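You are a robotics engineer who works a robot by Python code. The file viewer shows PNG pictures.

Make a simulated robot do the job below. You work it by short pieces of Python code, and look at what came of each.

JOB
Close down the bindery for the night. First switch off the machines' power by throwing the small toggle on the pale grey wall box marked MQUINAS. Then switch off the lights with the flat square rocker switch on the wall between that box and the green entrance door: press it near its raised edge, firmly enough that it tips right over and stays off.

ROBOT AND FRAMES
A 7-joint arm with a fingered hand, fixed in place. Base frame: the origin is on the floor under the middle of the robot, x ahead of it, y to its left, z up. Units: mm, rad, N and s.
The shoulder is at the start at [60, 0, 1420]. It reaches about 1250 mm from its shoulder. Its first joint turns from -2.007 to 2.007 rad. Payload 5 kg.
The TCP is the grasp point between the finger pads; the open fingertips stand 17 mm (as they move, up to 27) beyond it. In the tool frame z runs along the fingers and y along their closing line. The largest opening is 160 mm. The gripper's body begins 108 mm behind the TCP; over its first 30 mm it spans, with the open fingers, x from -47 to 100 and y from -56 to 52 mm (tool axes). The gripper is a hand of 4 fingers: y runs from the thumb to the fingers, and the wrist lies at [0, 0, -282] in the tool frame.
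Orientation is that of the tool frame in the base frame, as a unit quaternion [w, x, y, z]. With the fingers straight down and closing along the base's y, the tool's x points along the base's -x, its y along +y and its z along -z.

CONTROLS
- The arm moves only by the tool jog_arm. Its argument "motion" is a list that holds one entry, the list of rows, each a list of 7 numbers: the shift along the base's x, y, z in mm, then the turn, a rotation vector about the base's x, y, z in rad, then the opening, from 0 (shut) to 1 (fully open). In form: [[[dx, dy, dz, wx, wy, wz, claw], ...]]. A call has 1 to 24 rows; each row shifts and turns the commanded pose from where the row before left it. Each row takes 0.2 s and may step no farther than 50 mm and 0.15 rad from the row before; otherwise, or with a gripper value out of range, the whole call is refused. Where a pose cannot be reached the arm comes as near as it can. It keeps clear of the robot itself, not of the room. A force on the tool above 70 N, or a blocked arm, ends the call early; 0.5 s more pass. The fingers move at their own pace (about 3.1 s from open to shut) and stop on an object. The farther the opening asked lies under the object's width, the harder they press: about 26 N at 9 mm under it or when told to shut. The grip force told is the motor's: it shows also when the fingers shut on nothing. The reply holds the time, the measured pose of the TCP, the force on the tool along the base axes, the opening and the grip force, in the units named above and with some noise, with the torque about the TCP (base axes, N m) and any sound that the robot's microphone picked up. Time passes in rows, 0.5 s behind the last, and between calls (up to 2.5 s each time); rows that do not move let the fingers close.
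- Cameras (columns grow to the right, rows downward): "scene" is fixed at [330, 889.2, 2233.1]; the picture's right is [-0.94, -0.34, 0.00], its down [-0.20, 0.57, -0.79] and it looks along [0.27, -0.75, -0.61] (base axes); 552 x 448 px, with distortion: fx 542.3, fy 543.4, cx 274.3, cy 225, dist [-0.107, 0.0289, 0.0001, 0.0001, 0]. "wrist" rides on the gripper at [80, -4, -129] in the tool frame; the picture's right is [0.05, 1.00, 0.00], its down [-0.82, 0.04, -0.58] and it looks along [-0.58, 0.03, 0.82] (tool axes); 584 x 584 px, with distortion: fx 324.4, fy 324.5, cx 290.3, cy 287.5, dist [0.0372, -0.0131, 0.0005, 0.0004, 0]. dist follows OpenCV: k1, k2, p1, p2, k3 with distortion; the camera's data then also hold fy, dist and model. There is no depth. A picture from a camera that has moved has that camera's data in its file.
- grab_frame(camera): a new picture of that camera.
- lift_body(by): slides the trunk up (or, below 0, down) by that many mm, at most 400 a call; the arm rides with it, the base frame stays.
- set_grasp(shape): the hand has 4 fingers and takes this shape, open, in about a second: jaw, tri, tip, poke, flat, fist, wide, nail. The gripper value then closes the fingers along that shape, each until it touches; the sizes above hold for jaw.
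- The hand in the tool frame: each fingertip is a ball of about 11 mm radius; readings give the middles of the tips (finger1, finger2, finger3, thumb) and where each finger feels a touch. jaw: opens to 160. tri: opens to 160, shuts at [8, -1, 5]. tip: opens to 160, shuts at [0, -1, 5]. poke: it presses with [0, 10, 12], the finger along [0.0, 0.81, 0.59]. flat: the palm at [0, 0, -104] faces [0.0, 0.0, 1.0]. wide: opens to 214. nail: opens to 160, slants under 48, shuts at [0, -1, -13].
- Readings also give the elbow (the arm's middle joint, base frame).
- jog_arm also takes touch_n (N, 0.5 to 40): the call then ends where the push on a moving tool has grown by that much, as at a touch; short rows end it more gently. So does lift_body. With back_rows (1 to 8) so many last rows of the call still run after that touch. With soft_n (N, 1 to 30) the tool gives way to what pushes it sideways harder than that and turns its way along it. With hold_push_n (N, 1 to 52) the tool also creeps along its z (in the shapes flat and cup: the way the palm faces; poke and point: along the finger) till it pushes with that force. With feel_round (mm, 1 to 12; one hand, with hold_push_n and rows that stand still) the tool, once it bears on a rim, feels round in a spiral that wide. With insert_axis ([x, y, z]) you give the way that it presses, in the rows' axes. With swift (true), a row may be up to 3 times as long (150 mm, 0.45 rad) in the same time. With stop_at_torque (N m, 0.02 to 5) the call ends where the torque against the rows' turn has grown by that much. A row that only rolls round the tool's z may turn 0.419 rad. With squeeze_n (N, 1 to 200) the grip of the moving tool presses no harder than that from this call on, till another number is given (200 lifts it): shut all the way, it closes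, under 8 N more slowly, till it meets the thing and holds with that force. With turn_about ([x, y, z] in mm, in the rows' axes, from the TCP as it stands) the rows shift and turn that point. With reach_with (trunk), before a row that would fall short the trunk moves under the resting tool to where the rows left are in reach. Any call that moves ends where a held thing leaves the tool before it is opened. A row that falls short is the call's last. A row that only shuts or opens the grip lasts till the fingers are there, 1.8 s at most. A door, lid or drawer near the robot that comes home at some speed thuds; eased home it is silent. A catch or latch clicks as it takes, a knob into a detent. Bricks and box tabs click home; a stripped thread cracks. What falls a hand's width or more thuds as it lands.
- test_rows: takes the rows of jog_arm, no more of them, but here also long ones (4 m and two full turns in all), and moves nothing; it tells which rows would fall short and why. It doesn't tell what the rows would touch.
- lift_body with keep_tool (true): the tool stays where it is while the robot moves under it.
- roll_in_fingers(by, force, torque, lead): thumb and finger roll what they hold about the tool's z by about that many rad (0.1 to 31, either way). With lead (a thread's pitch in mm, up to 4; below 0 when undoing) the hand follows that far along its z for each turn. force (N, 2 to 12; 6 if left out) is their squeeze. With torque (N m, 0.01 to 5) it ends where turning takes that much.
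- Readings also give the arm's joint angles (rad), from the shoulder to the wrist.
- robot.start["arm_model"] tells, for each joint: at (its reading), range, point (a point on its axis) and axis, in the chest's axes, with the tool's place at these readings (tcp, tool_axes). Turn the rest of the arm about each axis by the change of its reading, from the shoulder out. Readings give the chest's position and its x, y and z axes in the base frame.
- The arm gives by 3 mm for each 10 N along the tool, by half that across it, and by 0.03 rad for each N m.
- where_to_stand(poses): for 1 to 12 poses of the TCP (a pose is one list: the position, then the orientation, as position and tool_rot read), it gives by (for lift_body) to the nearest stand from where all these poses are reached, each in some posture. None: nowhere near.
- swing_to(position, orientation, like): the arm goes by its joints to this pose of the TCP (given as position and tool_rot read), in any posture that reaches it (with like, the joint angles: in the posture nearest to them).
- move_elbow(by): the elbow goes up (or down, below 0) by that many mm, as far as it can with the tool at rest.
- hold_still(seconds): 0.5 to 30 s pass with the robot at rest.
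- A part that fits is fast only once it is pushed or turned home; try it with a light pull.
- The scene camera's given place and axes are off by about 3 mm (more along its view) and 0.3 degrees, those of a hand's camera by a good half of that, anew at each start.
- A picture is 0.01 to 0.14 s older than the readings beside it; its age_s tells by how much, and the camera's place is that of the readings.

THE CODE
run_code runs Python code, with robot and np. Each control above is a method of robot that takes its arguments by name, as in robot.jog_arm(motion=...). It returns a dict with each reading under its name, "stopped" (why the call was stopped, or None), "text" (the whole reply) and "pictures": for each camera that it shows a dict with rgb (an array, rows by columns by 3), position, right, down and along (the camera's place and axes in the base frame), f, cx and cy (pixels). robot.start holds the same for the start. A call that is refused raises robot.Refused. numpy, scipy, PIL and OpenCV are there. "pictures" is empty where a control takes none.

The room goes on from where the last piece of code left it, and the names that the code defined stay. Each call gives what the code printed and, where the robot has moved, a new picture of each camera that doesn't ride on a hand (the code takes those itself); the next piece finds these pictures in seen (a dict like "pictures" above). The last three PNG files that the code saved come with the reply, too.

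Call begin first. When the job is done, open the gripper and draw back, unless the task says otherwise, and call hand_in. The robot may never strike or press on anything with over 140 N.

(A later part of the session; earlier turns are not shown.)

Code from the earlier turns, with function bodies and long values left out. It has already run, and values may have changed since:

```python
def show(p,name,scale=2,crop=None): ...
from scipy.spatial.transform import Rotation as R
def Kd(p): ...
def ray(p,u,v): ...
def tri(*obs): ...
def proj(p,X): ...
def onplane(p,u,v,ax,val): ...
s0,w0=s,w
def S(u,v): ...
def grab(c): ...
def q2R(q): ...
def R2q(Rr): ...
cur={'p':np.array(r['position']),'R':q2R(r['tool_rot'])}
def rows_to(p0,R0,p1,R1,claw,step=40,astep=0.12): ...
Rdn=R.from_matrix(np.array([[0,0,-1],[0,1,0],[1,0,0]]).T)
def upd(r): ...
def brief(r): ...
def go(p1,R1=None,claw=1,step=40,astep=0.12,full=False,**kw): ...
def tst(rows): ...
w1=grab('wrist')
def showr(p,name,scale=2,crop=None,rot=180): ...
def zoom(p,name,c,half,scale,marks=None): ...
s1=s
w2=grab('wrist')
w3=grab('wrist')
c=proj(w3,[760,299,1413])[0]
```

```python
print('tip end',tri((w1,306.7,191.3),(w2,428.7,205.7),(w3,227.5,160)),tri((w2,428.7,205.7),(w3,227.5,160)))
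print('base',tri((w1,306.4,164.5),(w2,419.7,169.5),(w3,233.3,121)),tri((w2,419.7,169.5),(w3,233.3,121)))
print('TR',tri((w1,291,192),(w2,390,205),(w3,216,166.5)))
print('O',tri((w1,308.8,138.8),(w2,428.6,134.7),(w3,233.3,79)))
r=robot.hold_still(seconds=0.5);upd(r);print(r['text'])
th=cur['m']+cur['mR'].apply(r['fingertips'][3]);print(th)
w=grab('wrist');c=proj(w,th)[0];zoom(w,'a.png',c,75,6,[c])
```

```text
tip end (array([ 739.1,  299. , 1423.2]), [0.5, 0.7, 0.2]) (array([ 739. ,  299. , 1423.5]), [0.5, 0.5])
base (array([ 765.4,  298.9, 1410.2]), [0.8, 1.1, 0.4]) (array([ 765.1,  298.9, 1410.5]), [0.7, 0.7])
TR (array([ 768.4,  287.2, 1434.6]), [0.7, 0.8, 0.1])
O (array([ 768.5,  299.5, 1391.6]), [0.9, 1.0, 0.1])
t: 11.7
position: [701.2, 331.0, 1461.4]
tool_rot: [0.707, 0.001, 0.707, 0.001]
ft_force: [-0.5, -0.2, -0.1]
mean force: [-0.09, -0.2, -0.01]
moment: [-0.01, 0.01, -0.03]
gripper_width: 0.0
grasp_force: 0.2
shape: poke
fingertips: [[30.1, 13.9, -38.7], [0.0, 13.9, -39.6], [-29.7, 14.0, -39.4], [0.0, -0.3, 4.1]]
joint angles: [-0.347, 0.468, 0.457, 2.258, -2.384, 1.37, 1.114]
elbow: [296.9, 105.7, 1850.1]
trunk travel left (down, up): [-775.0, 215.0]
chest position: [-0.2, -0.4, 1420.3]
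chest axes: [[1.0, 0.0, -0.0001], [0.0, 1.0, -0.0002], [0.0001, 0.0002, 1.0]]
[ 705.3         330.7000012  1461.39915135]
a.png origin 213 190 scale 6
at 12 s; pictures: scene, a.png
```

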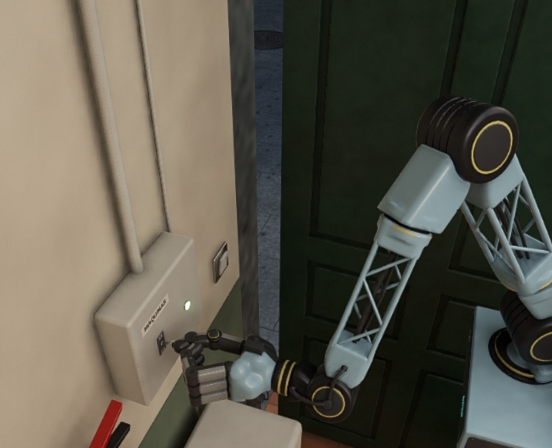

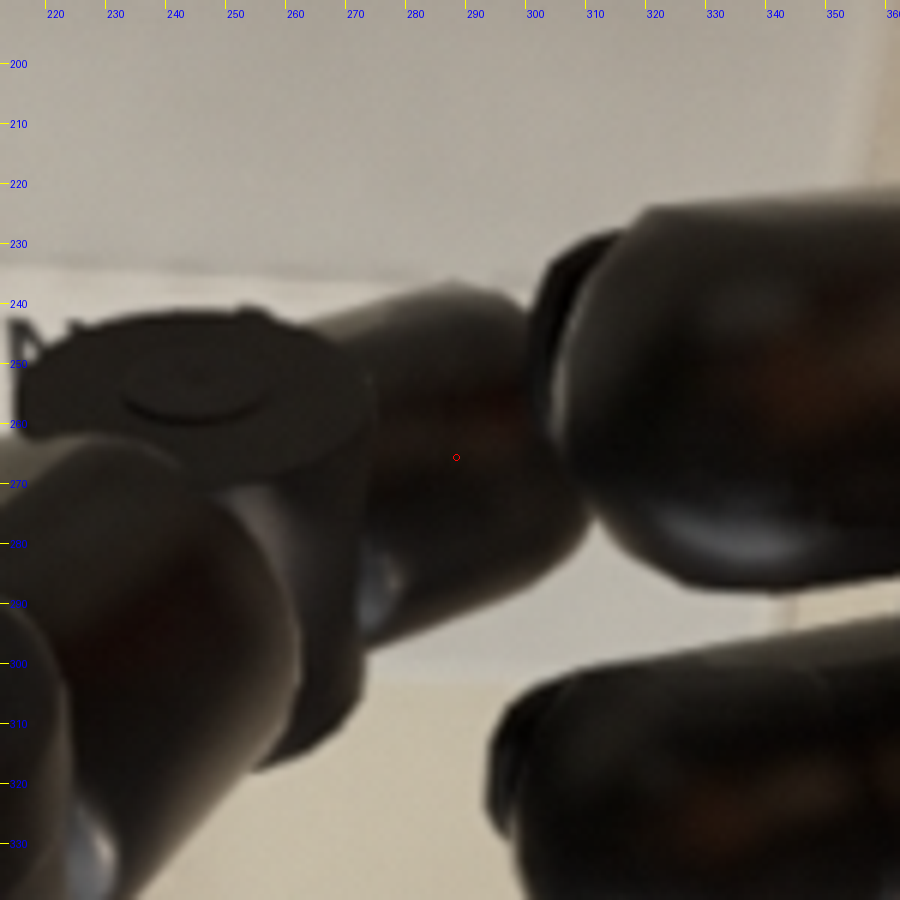

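```python
go([701,300,1460],Rdn,claw=0)
go([739.5,300.5,1455],Rdn,claw=0,step=8,touch_n=4)
r=robot.hold_still(seconds=0.5);upd(r);brief(r)
w=grab('wrist');showr(w,'w.png',1.5)
r=go([739.5,300.5,1434],Rdn,claw=0,step=2,touch_n=2,full=True)
w=grab('wrist');showr(w,'w2.png',1.5)
s=grab('scene');zoom(s,'b.png',(175,343),40,11)
```

```text
t 12.9 pos [701.5, 301.3, 1459.0] q [0.707, -0.002, 0.707, 0.002] F [-0.6, -0.2, -0.3] M [-0.01, 0.01, 0.0] stop None
t 15.2 pos [739.1, 300.7, 1454.6] q [0.707, 0.0, 0.707, 0.001] F [-0.6, 0.1, -0.7] M [-0.05, -0.01, 0.0] stop None
t 15.7 pos [739.0, 300.6, 1454.5] q [0.707, 0.0, 0.707, 0.002] F [0.1, 1.0, -0.3] M [-0.01, 0.01, 0.01] stop None
t: 18.4
position: [739.4, 301.0, 1434.7]
tool_rot: [0.707, -0.001, 0.707, 0.002]
ft_force: [0.6, -0.7, 1.1]
moment: [0.01, 0.03, -0.03]
gripper_width: 0.0
grasp_force: 0.2
shape: poke
fingertips: [[30.1, 13.9, -38.7], [0.0, 13.9, -39.6], [-29.7, 14.0, -39.4], [0.0, -0.3, 4.1]]
touch: [-, -, -, [12.6, -0.1, 3.2]]
joint angles: [-0.297, 0.527, 0.405, 2.239, -2.492, 1.36, 1.166]
elbow: [326.7, 100.7, 1833.3]
joints allow a turn about the tool's z of: [2.618, -5.585]
trunk travel left (down, up): [-775.0, 215.0]
chest position: [-0.4, -0.5, 1420.3]
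chest axes: [[1.0, 0.0, 0.0], [0.0, 1.0, -0.0002], [0.0, 0.0002, 1.0]]
b.png origin 135 303 scale 11
at 18 s; pictures: scene, w.png, w2.png, b.png
```

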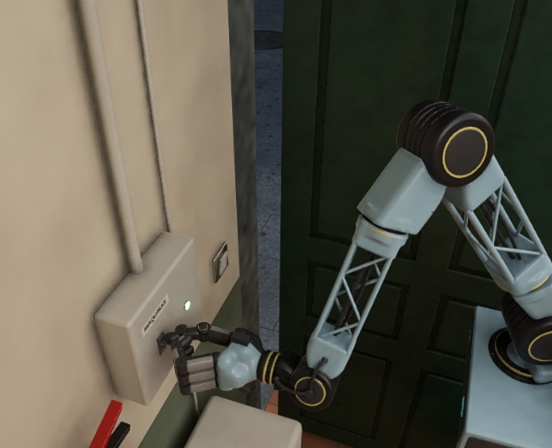

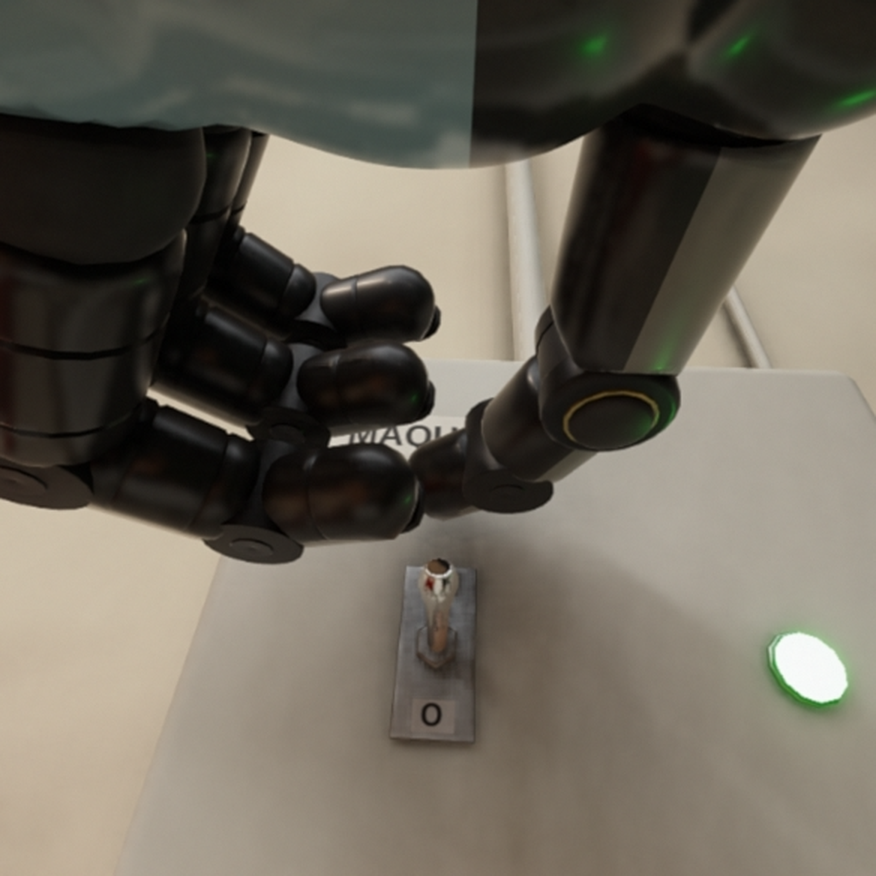

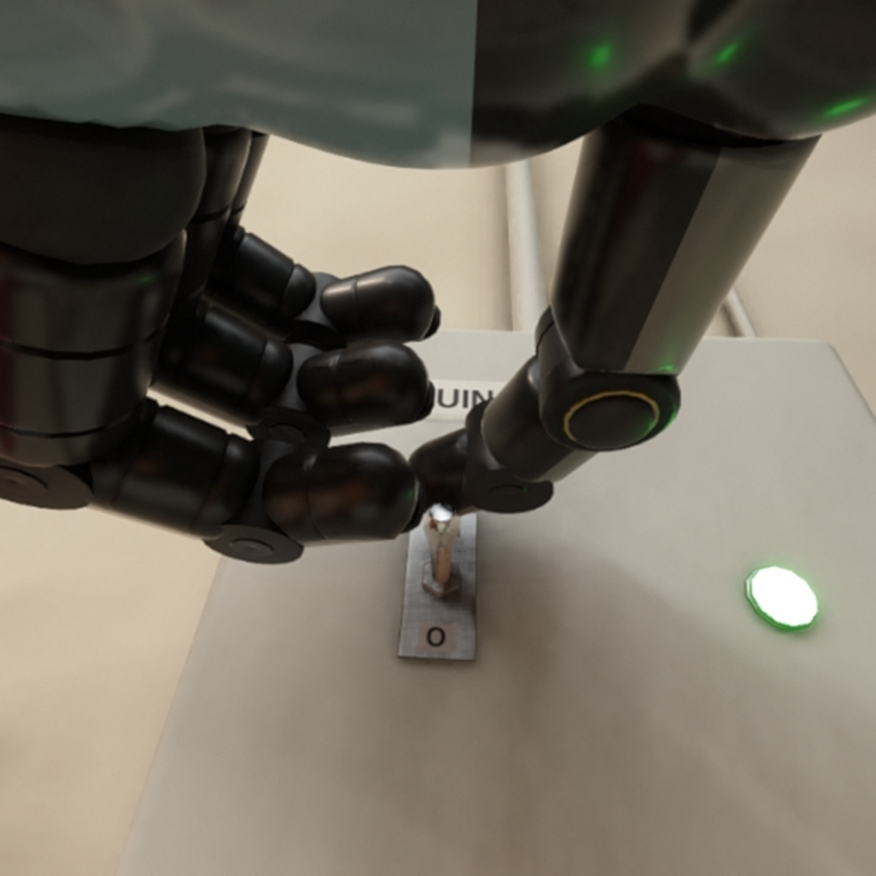

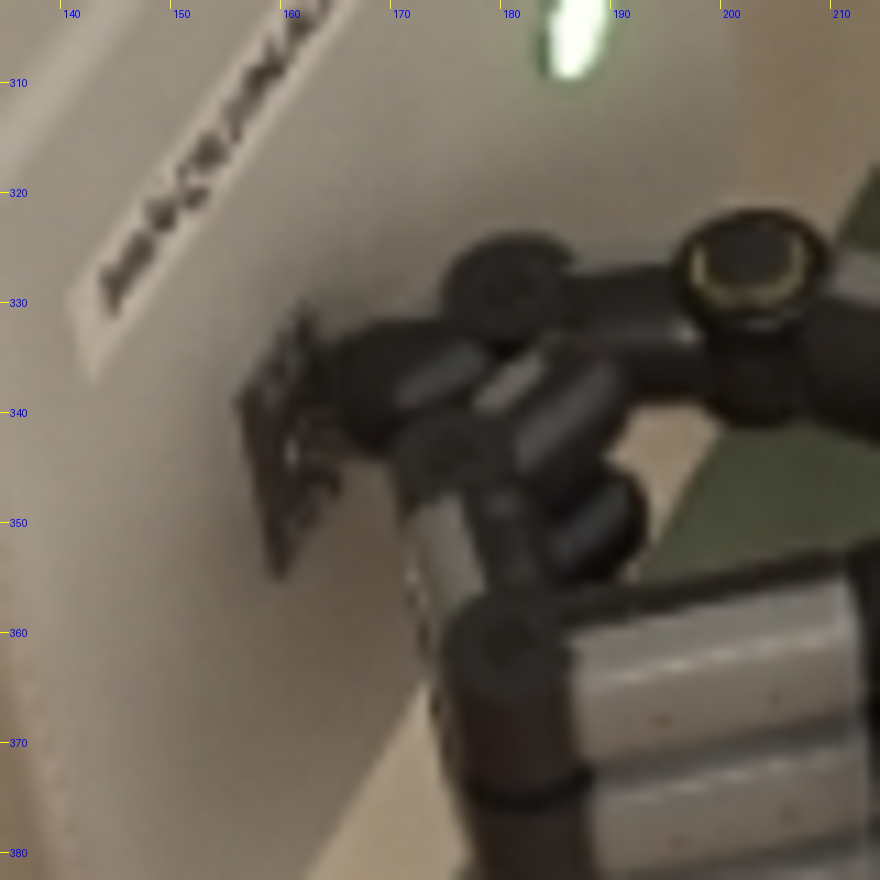

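```python
for z in (1429,1424,1419):
    r=go([739.5,300.5,z],Rdn,claw=0,step=2,touch_n=8)
    print([l for l in r['text'].split('\n') if l.startswith(('touch','sound','heard')) or 'click' in l])
    if r['stopped'] or 'click' in r['text']: break
w=grab('wrist');showr(w,'w2.png',1.5)
```

```text
t 19.6 pos [738.3, 300.8, 1430.1] q [0.707, 0.0, 0.707, 0.002] F [0.5, -0.9, -0.2] M [0.02, 0.0, 0.0] stop None
[]
t 20.5 pos [740.5, 300.8, 1423.8] q [0.707, 0.0, 0.707, 0.002] F [-0.3, -0.4, -0.3] M [-0.01, -0.01, -0.03] stop None
['heard: click']
at 20 s; pictures: scene, w2.png
```

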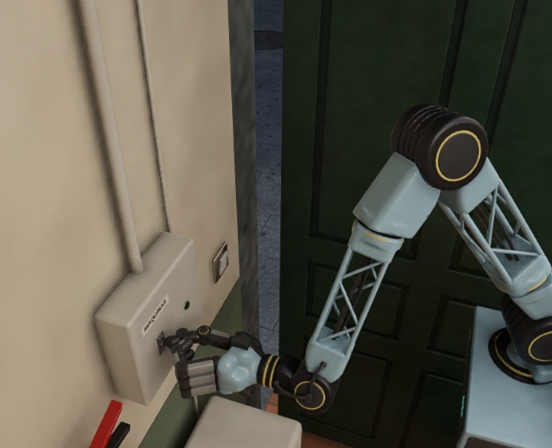

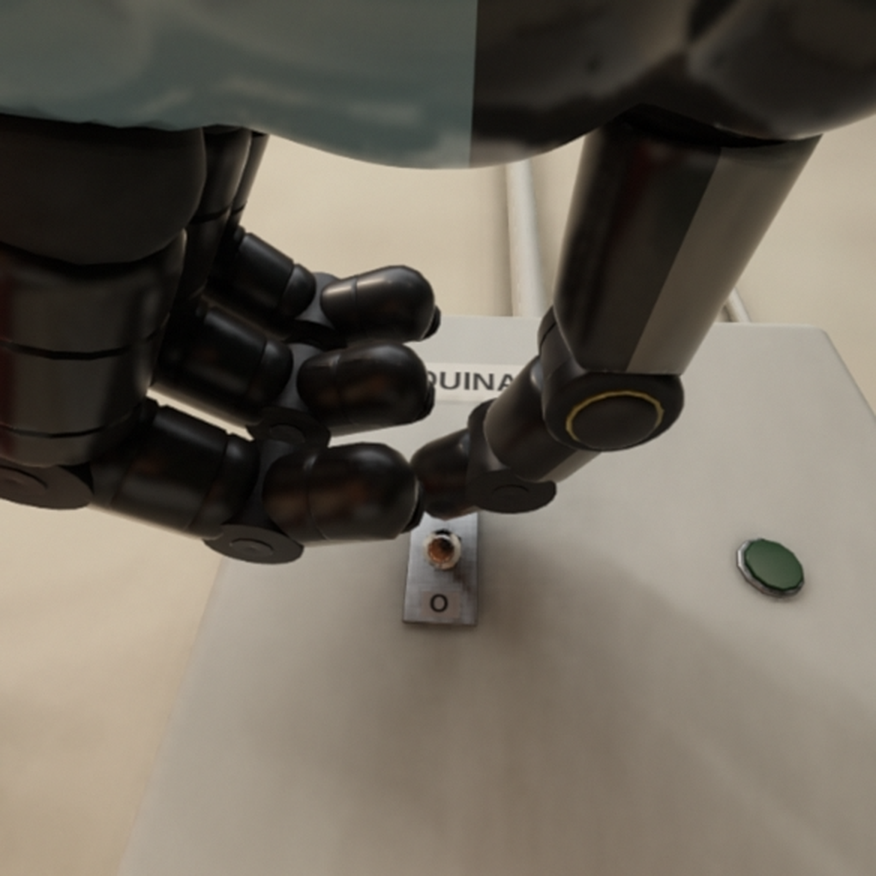

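```python
go([735,300.5,1432],Rdn,claw=0,step=5)
go([690,300,1440],Rdn,claw=0,step=15)
s=grab('scene');w=grab('wrist');showr(w,'w2.png',1.5)
tst([[0,-280,-30,0,0,0,0],[20,-100,-130,0,0,0,0],[40,-47,0,0,0,0,0],[90,0,-40,0,0,0,0]]);
```

```text
t 21.3 pos [734.0, 299.4, 1431.8] q [0.707, 0.0, 0.707, 0.002] F [-0.5, -0.1, -0.1] M [0.0, 0.01, 0.02] stop None
t 22.5 pos [688.5, 299.8, 1439.5] q [0.707, -0.001, 0.707, 0.002] F [0.6, 0.5, 0.4] M [-0.01, -0.01, 0.02] stop None
would fall short: row 1, 2, 3, 4 (row 1: joint 4, 5 at its end (1 is at the shoulder); short by 72.0 mm and 0.017 rad; another posture of the arm reaches the last pose; with reach_with the robot looks for a place from which the rows are in reach)
at 22 s; pictures: scene, w2.png
```

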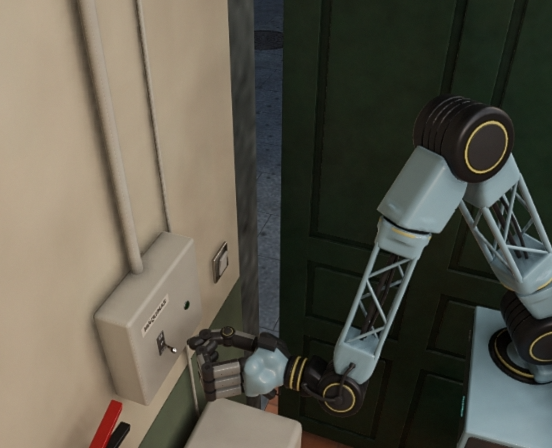

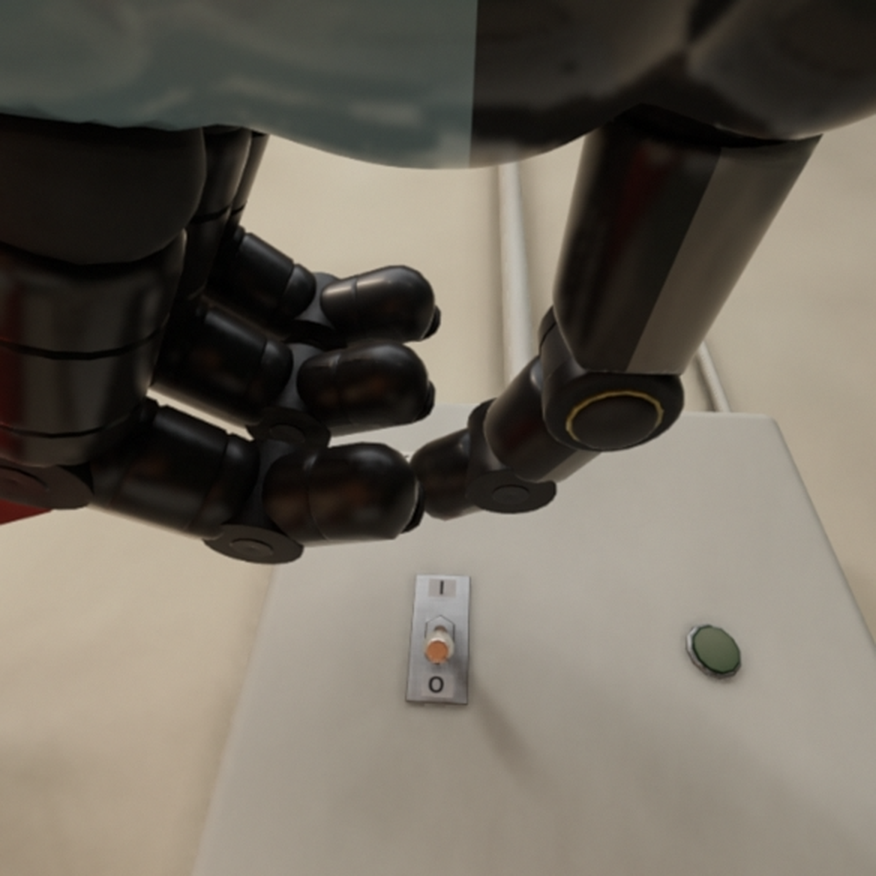

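```python
Rd=R.from_matrix(np.diag([-1,1,-1.]))
def path(wps,claw=0):
    p,Rr=cur['p'],cur['R'];rows=[]
    for p1,R1 in wps:
        rows.append([*map(float,np.array(p1)-p),*map(float,(R1*Rr.inv()).as_rotvec()),claw]);p,Rr=np.array(p1,float),R1
    return rows
def pit(a,yaw=0): return R.from_rotvec([0,0,yaw])*R.from_rotvec([0,a,0])*Rdn
A=[([640,280,1440],Rdn),([580,150,1400],Rd)]
for ys in (0,-60,-127,-180):
    print(ys);tst(path(A+[([580,ys,1250],Rd),([740,ys,1270],Rdn),([750,-127,1270],Rdn),([840,-127,1240],Rdn)]))
print(cur['r']['joint angles'])
```

```text
0
every row is in reach
-60
every row is in reach
-127
every row is in reach
-180
every row is in reach
[-0.328, 0.475, 0.435, 2.334, -2.433, 1.412, 1.185]
at 22 s; pictures: scene
```

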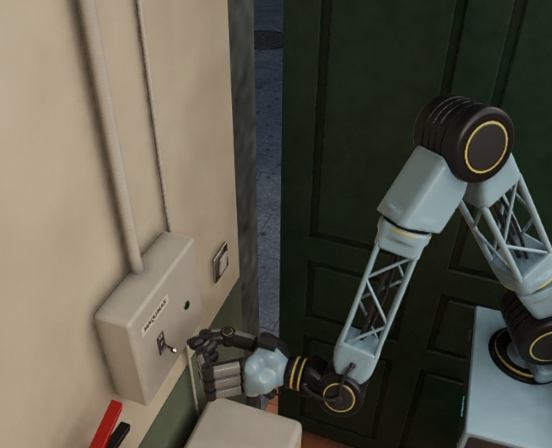

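```python
for p1,R1 in A+[([580,-127,1250],Rd),([740,-127,1270],Rdn)]:
    r=go(p1,R1,claw=0,step=30,astep=0.1);print(r['joint angles'],r['elbow'])
    if r['stopped']: break
robot.hold_still(seconds=0.7)
v1=grab('wrist');showr(v1,'w.png',1.5)
c=proj(v1,[845,-127,1234])[0];print(c);zoom(v1,'a.png',c,90,5)
```

```text
t 24.0 pos [641.1, 280.1, 1438.1] q [0.707, -0.001, 0.707, 0.001] F [-0.7, 0.0, 0.4] M [0.02, 0.04, 0.02] stop None
[-0.342, 0.428, 0.452, 2.449, -2.396, 1.47, 1.232] [282.6, 99.0, 1858.2]
t 28.1 pos [579.1, 150.7, 1401.8] q [-0.001, 0.002, 1.0, 0.001] F [0.5, 0.1, -0.6] M [0.0, -0.02, -0.01] stop None
[0.063, 0.197, 0.387, 1.976, -0.086, 0.988, -1.203] [198.1, 8.1, 1901.3]
t 30.7 pos [578.8, -126.2, 1251.0] q [-0.001, 0.002, 1.0, 0.001] F [-0.7, 0.5, -0.6] M [0.0, -0.01, 0.0] stop None
[0.424, 0.375, 0.216, 2.115, -0.124, 0.668, -1.691] [266.4, -82.1, 1870.1]
t 34.6 pos [739.5, -126.5, 1269.5] q [0.707, 0.002, 0.707, 0.0] F [-0.2, 0.4, -0.2] M [0.01, 0.0, -0.01] stop None
[0.84, 0.93, 0.564, 2.37, -0.433, -1.442, -1.998] [362.3, -297.9, 1687.4]
[293.24140999 139.8379062 ]
a.png origin 203 49 scale 5
at 35 s; pictures: scene, w.png, a.png
```

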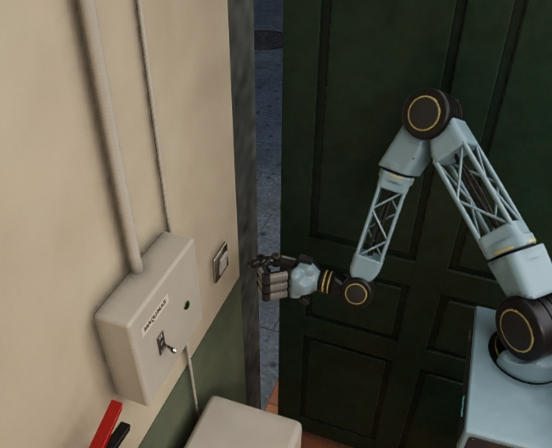

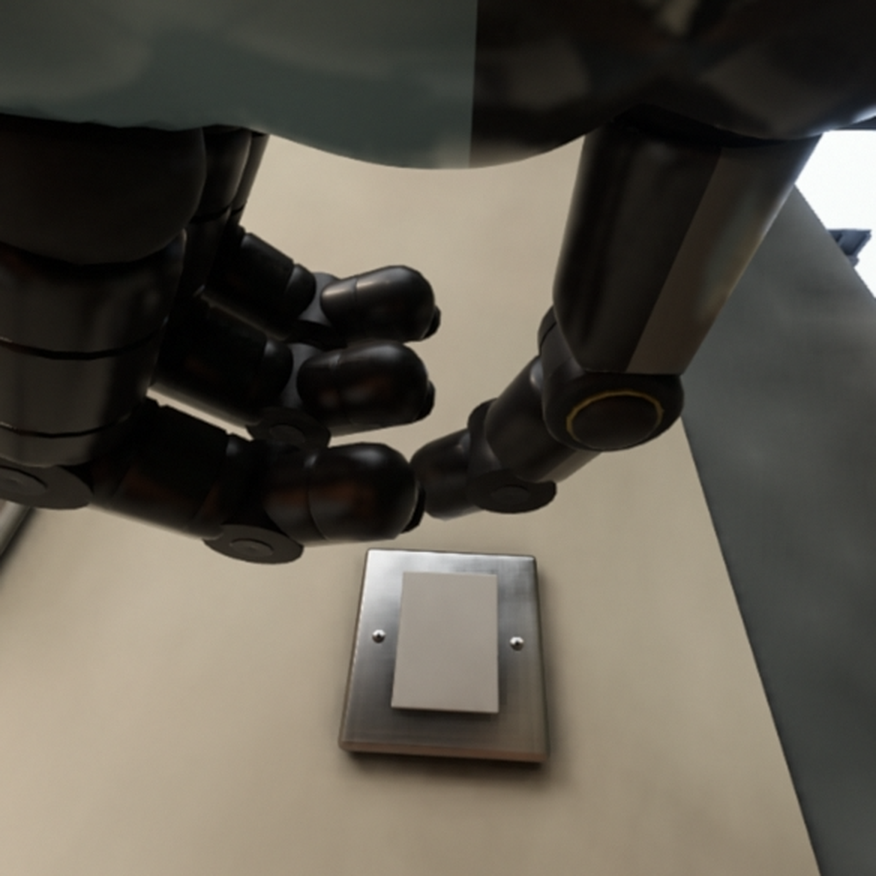

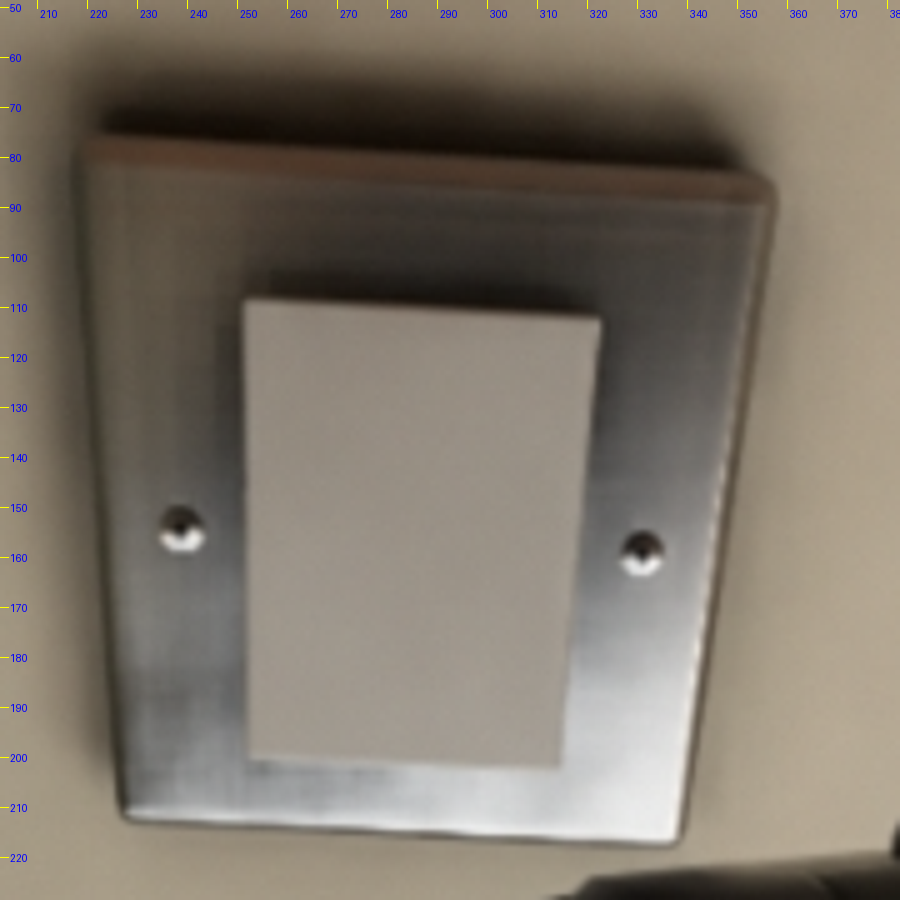

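```python
r=robot.move_elbow(by=40);upd(r);print(r['position'],r['joint angles'],r['elbow'],r['stopped'])
print(robot.test_rows(motion=[path([([775,-10,1285],Rdn)])])['text'])
r=go([775,-10,1285],Rdn,claw=0,step=20);print(r['joint angles'],r['elbow'])
robot.hold_still(seconds=0.7)
v2=grab('wrist');showr(v2,'w.png',1.5)
c=proj(v2,[840,-130,1240])[0];print(c);zoom(v2,'a.png',c,90,5)
s=grab('scene');zoom(s0,'b.png',(221,262),25,18)
```

```text
[738.9, -127.6, 1269.4] [0.541, 0.834, 0.244, 2.368, -0.37, -1.546, -1.751] [406.7, -193.5, 1726.8] None
every row is in reach
fingertips at the last pose, as now bent (base frame): [[735.0, 5.0, 1255.0], [734.0, 4.0, 1285.0], [734.0, 4.0, 1315.0], [778.0, -10.0, 1285.0]]
t 38.8 pos [774.9, -8.6, 1283.2] q [0.707, 0.002, 0.708, 0.001] F [0.7, -0.3, -0.3] M [-0.03, 0.02, -0.03] stop None
[0.365, 0.826, 0.374, 2.346, -0.101, -1.536, -1.838] [436.9, -127.5, 1724.0]
[ 66.83826434 126.86155629]
a.png origin -23 36 scale 5
b.png origin 196 237 scale 18
at 39 s; pictures: scene, w.png, a.png, b.png
```

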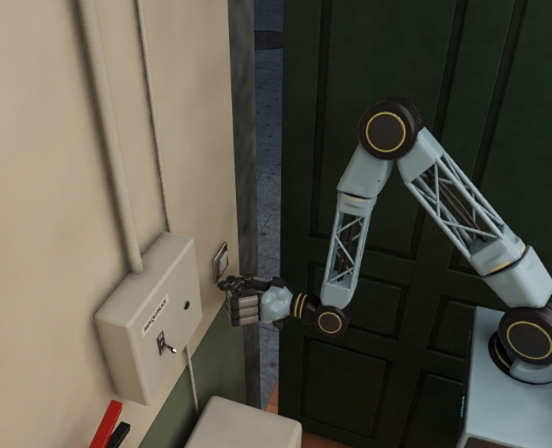

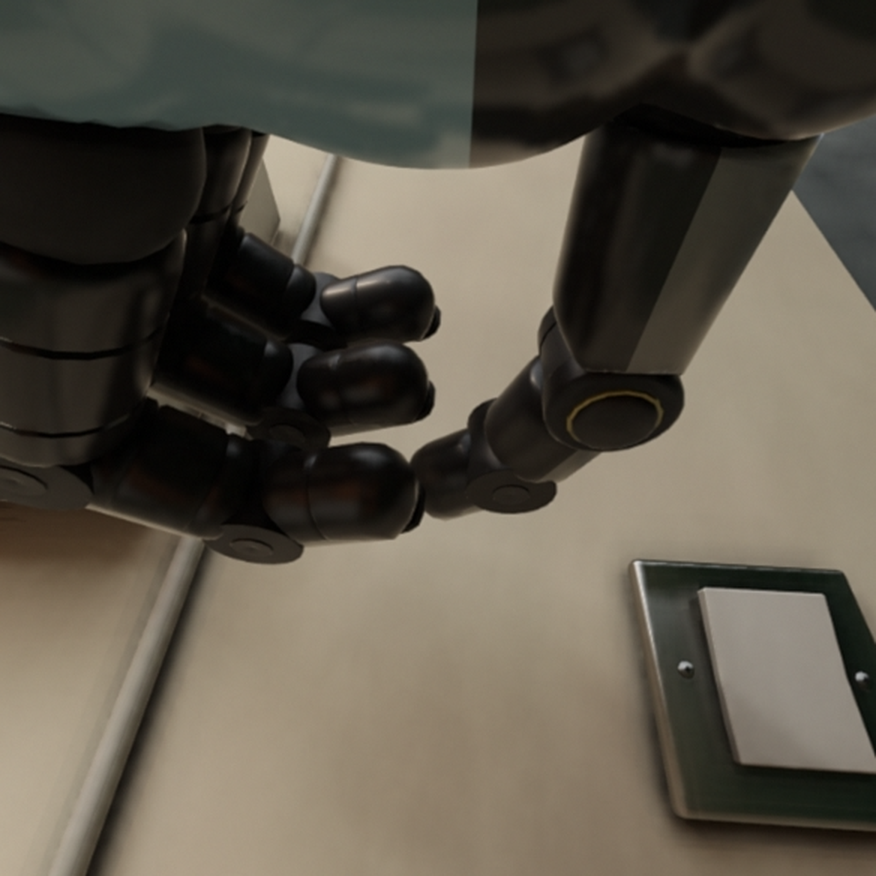

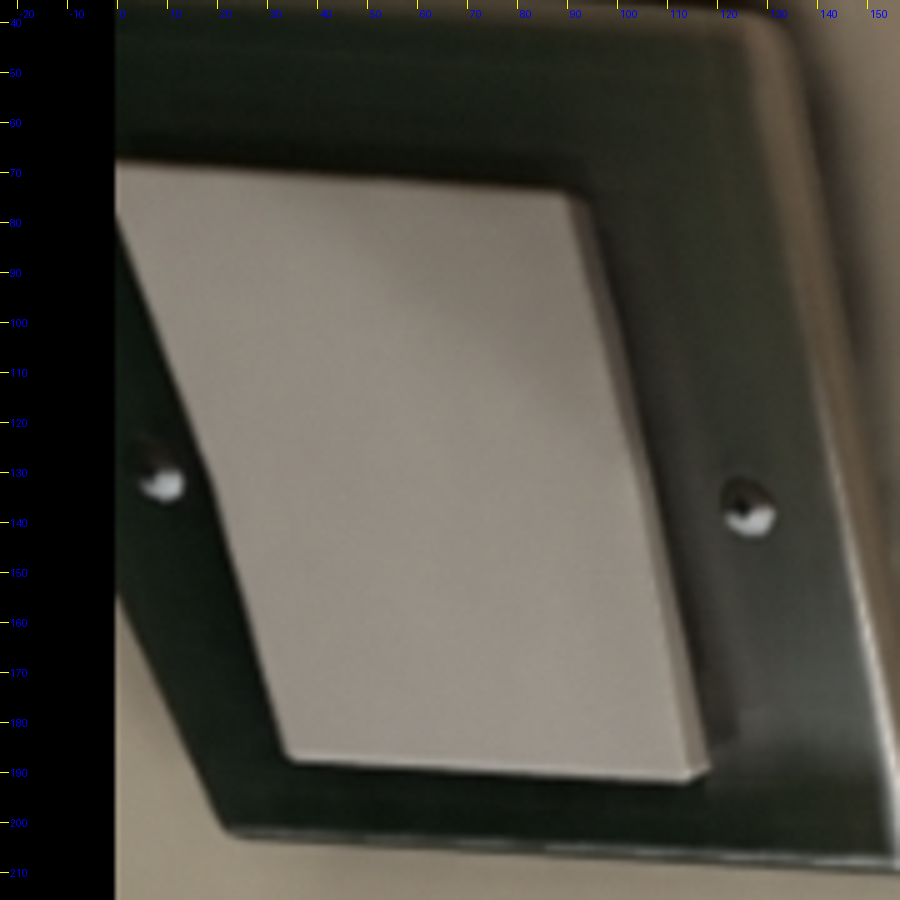

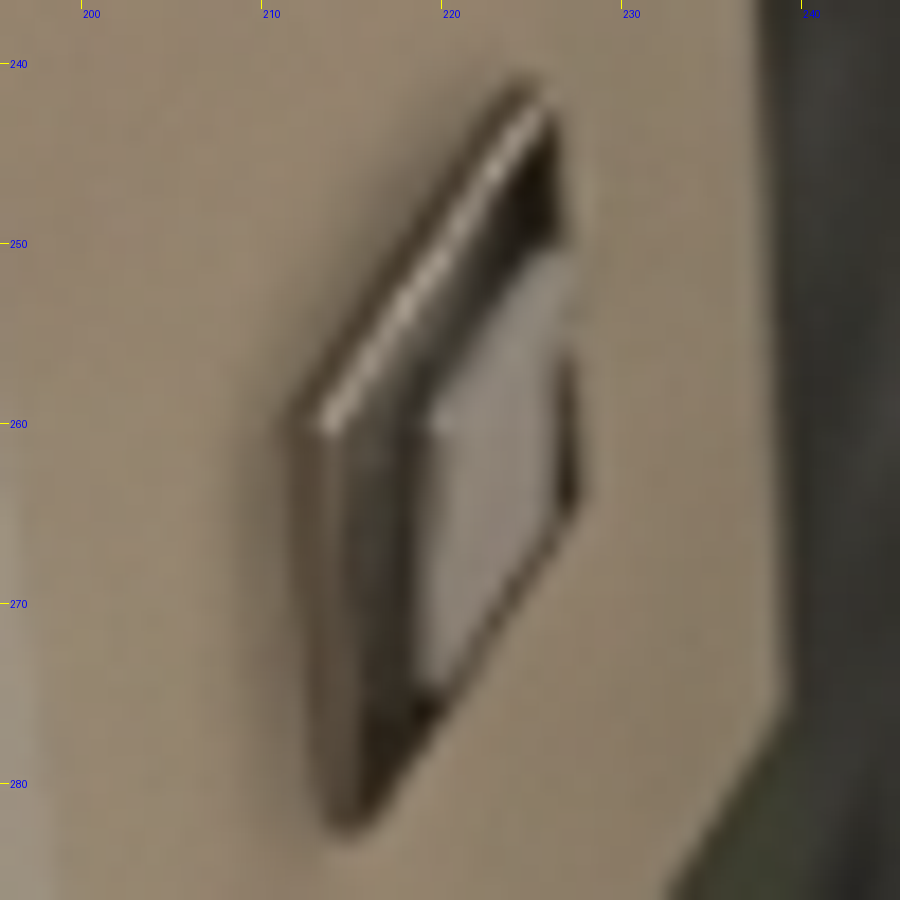

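```python
print('top L',tri((v1,314.8,202.2),(v2,114,191.8)))
print('top R',tri((v1,252.3,200),(v2,34,187.2)))
print('bottom L',tri((v1,322.7,112.3),(v2,89.6,74)))
print('screw L',tri((v1,331,159),(v2,126,137)))
print('screw R',tri((v1,238.8,154.2),(v2,8.5,130.5)))
print('plate top R',tri((v1,227,212),(v2,21.5,202)))
r=go([780,-131,1295],Rdn,claw=0,step=20);print(r['joint angles'],r['elbow'])
robot.hold_still(seconds=0.7)
v3=grab('wrist');showr(v3,'w.png',1.5)
c=proj(v3,[840,-130,1245])[0];print(c);zoom(v3,'a.png',c,90,5)
```

```text
top L (array([ 831.2, -110. , 1270.8]), [0.0, 0.0])
top R (array([ 831.2, -153.8, 1271. ]), [0.3, 0.3])
bottom L (array([ 838.1, -109.7, 1215.8]), [0.5, 0.5])
screw L (array([ 841.6, -100.8, 1243.8]), [0.3, 0.3])
screw R (array([ 842.5, -163.3, 1244.1]), [0.1, 0.1])
plate top R (array([ 843.2, -174.2, 1285.4]), [0.6, 0.6])
t 41.3 pos [778.4, -129.9, 1294.5] q [0.706, 0.001, 0.708, 0.003] F [0.7, -0.5, 0.4] M [-0.02, 0.01, -0.04] stop None
[0.534, 0.791, 0.269, 2.299, -0.34, -1.438, -1.721] [395.3, -186.3, 1745.7]
[296.1352173 131.3578774]
a.png origin 206 41 scale 5
at 42 s; pictures: scene, w.png, a.png
```

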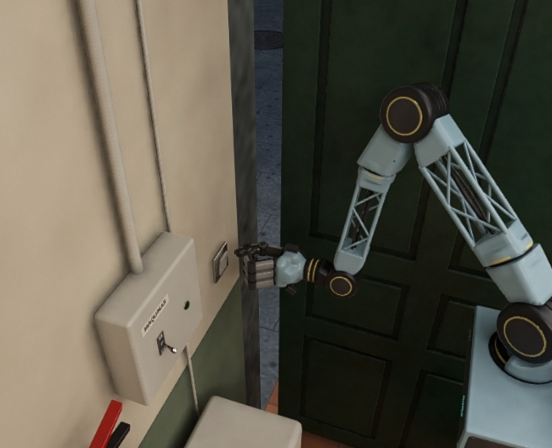

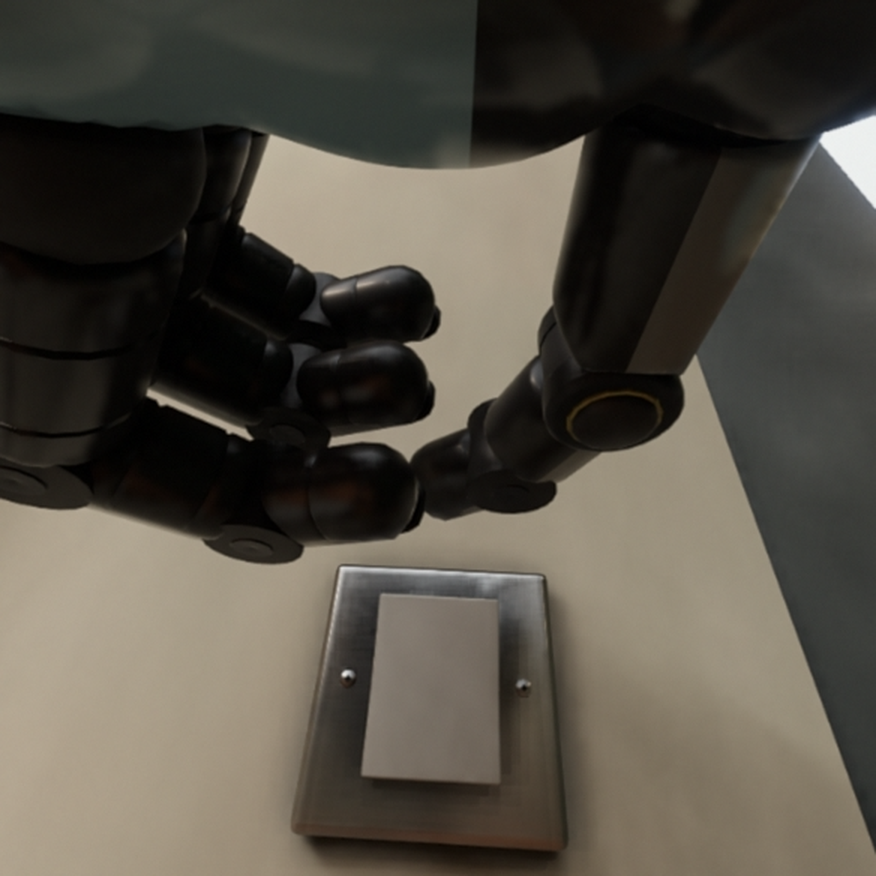

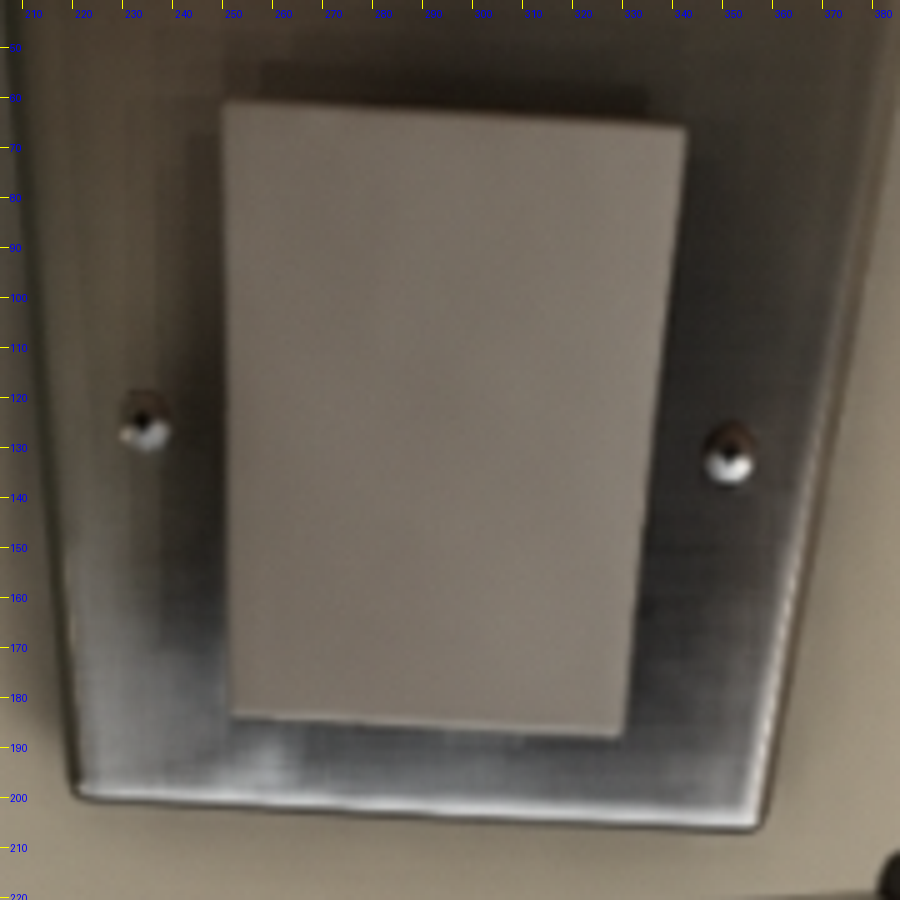

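```python
print(tri((v1,314.8,202.2),(v2,114,191.8),(v3,330,187.7)),tri((v1,322.7,112.3),(v2,89.6,74),(v3,342.7,66.2)))
def extra(r): print([l for l in r['text'].split('\n') if l.startswith(('touch','heard','mean','fingertips'))])
go([798,-133,1263],Rdn,claw=0,step=10,touch_n=4)
r=robot.hold_still(seconds=0.5);upd(r);brief(r)
r=go([817,-133,1263],Rdn,claw=0,step=1.5,touch_n=2);extra(r)
r=robot.hold_still(seconds=0.5);upd(r);brief(r);extra(r)
w=grab('wrist');showr(w,'w.png',1.5)
```

```text
(array([ 830.9, -109.8, 1270.8]), [0.2, 0.0, 0.2]) (array([ 838.1, -109.7, 1215.8]), [0.4, 0.5, 0.1])
t 44.0 pos [796.8, -130.9, 1261.1] q [0.707, 0.001, 0.707, 0.001] F [-0.5, 0.0, -0.2] M [-0.01, 0.03, -0.01] stop None
t 44.5 pos [797.0, -130.7, 1260.9] q [0.707, 0.001, 0.708, 0.002] F [-0.1, -0.6, -0.3] M [0.01, 0.0, 0.0] stop None
t: 47.8
position: [813.7, -133.7, 1261.5]
tool_rot: [0.706, 0.002, 0.708, 0.002]
ft_force: [0.1, 0.5, 0.8]
moment: [0.01, -0.01, 0.0]
gripper_width: 0.0
grasp_force: 0.1
shape: poke
fingertips: [[30.1, 13.9, -38.7], [0.0, 13.9, -39.6], [-29.7, 14.0, -39.4], [0.0, -0.3, 4.1]]
joint angles: [0.503, 0.876, 0.253, 2.194, -0.335, -1.422, -1.721]
elbow: [422.7, -188.3, 1709.3]
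joints allow a turn about the tool's z of: [4.189, -2.967]
trunk travel left (down, up): [-776.0, 214.0]
chest position: [-0.2, -0.5, 1421.6]
chest axes: [[1.0, 0.0, -0.0001], [0.0, 1.0, 0.0], [0.0001, 0.0, 1.0]]
heard: click
stopped in row 13: the force on the tool changed by as much as was asked; the commanded pose now lies on the row's line, as far along as the tool got
['fingertips: [[30.1, 13.9, -38.7], [0.0, 13.9, -39.6], [-29.7, 14.0, -39.4], [0.0, -0.3, 4.1]]', 'heard: click']
t 48.3 pos [813.7, -133.8, 1261.4] q [0.707, 0.002, 0.707, 0.0] F [-0.1, -0.1, -0.1] M [0.01, 0.0, -0.01] stop None
['mean force: [-0.27, 0.41, -0.16]', 'fingertips: [[30.1, 13.9, -38.7], [0.0, 13.9, -39.6], [-29.7, 14.0, -39.4], [0.0, -0.3, 4.1]]']
at 48 s; pictures: scene, w.png
```

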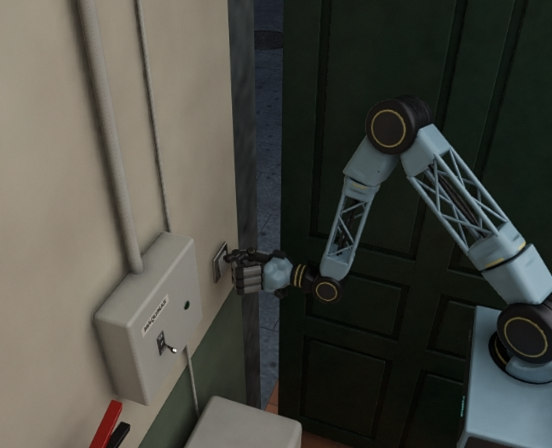

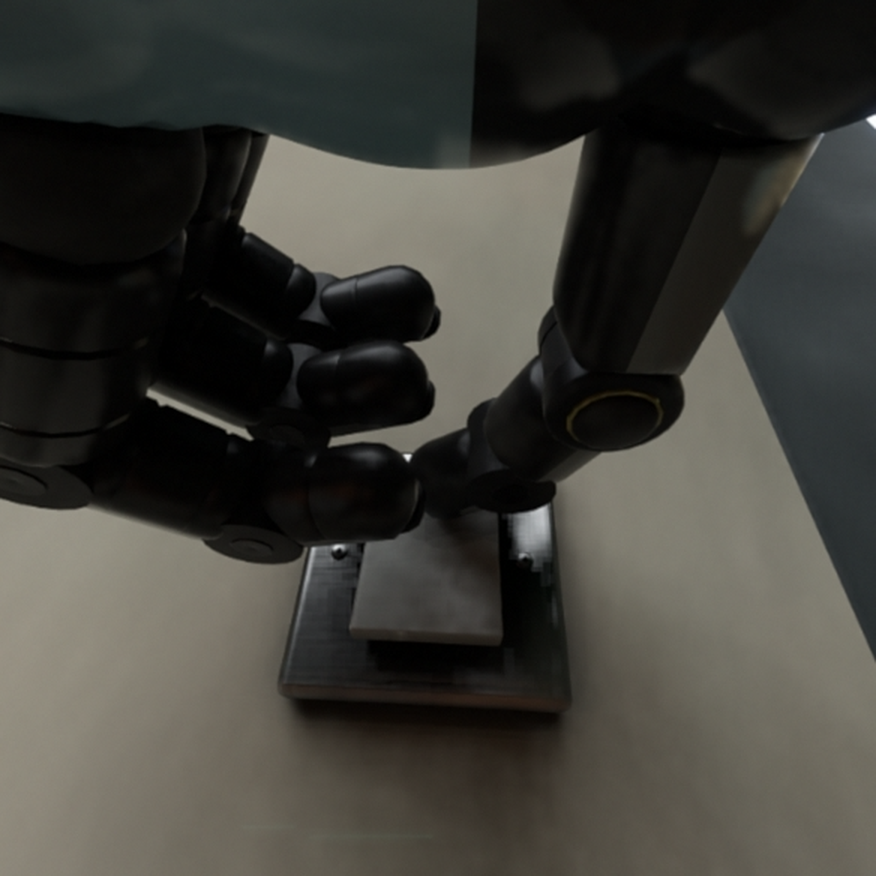

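```python
r=go([822,-133,1262],Rdn,claw=0,step=1,touch_n=4);extra(r)
go([780,-131,1270],Rdn,claw=0,step=10)
go([780,-131,1295],Rdn,claw=0,step=15)
r=robot.hold_still(seconds=3);extra(r)
v4=grab('wrist');zoom(v4,'a.png',(296,131),90,5)
go([775,-30,1285],Rdn,claw=0,step=20)
robot.hold_still(seconds=0.7)
v5=grab('wrist');c=proj(v5,[838,-131,1240])[0];zoom(v5,'b.png',c,90,5)
```

```text
t: 49.6
position: [813.9, -133.2, 1261.9]
tool_rot: [0.707, -0.001, 0.707, 0.001]
ft_force: [-1.4, -0.7, -0.2]
moment: [0.02, 0.03, 0.01]
gripper_width: 0.0
grasp_force: 0.1
shape: poke
fingertips: [[30.1, 13.9, -38.7], [0.0, 13.9, -39.6], [-29.7, 14.0, -39.4], [0.0, -0.3, 4.1]]
touch: [-, -, -, [8.0, 4.8, 18.6]]
joint angles: [0.501, 0.874, 0.251, 2.194, -0.333, -1.422, -1.723]
elbow: [425.3, -186.3, 1710.7]
joints allow a turn about the tool's z of: [4.189, -2.967]
trunk travel left (down, up): [-776.0, 214.0]
chest position: [-0.3, -0.6, 1421.6]
chest axes: [[1.0, 0.0001, 0.0], [-0.0001, 1.0, 0.0001], [0.0, -0.0001, 1.0]]
stopped in row 4: the force on the tool changed by as much as was asked; the commanded pose now lies on the row's line, as far along as the tool got
['fingertips: [[30.1, 13.9, -38.7], [0.0, 13.9, -39.6], [-29.7, 14.0, -39.4], [0.0, -0.3, 4.1]]', 'touch: [-, -, -, [8.0, 4.8, 18.6]]']
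t 51.1 pos [780.6, -131.0, 1270.9] q [0.707, 0.0, 0.707, 0.0] F [0.1, 0.1, -0.3] M [0.01, 0.0, 0.0] stop None
t 51.9 pos [780.9, -131.3, 1295.4] q [0.707, 0.001, 0.708, -0.001] F [-0.5, 0.5, 0.8] M [-0.01, -0.01, 0.05] stop None
['mean force: [0.04, -0.13, -0.03]', 'fingertips: [[30.1, 13.9, -38.7], [0.0, 13.9, -39.6], [-29.7, 14.0, -39.4], [-1.0, -0.1, 5.3]]']
a.png origin 206 41 scale 5
t 56.8 pos [776.0, -31.1, 1285.9] q [0.707, 0.0, 0.707, 0.0] F [0.0, -1.1, 0.4] M [0.01, 0.0, 0.02] stop None
b.png origin 19 39 scale 5
at 57 s; pictures: scene, a.png, b.png
```

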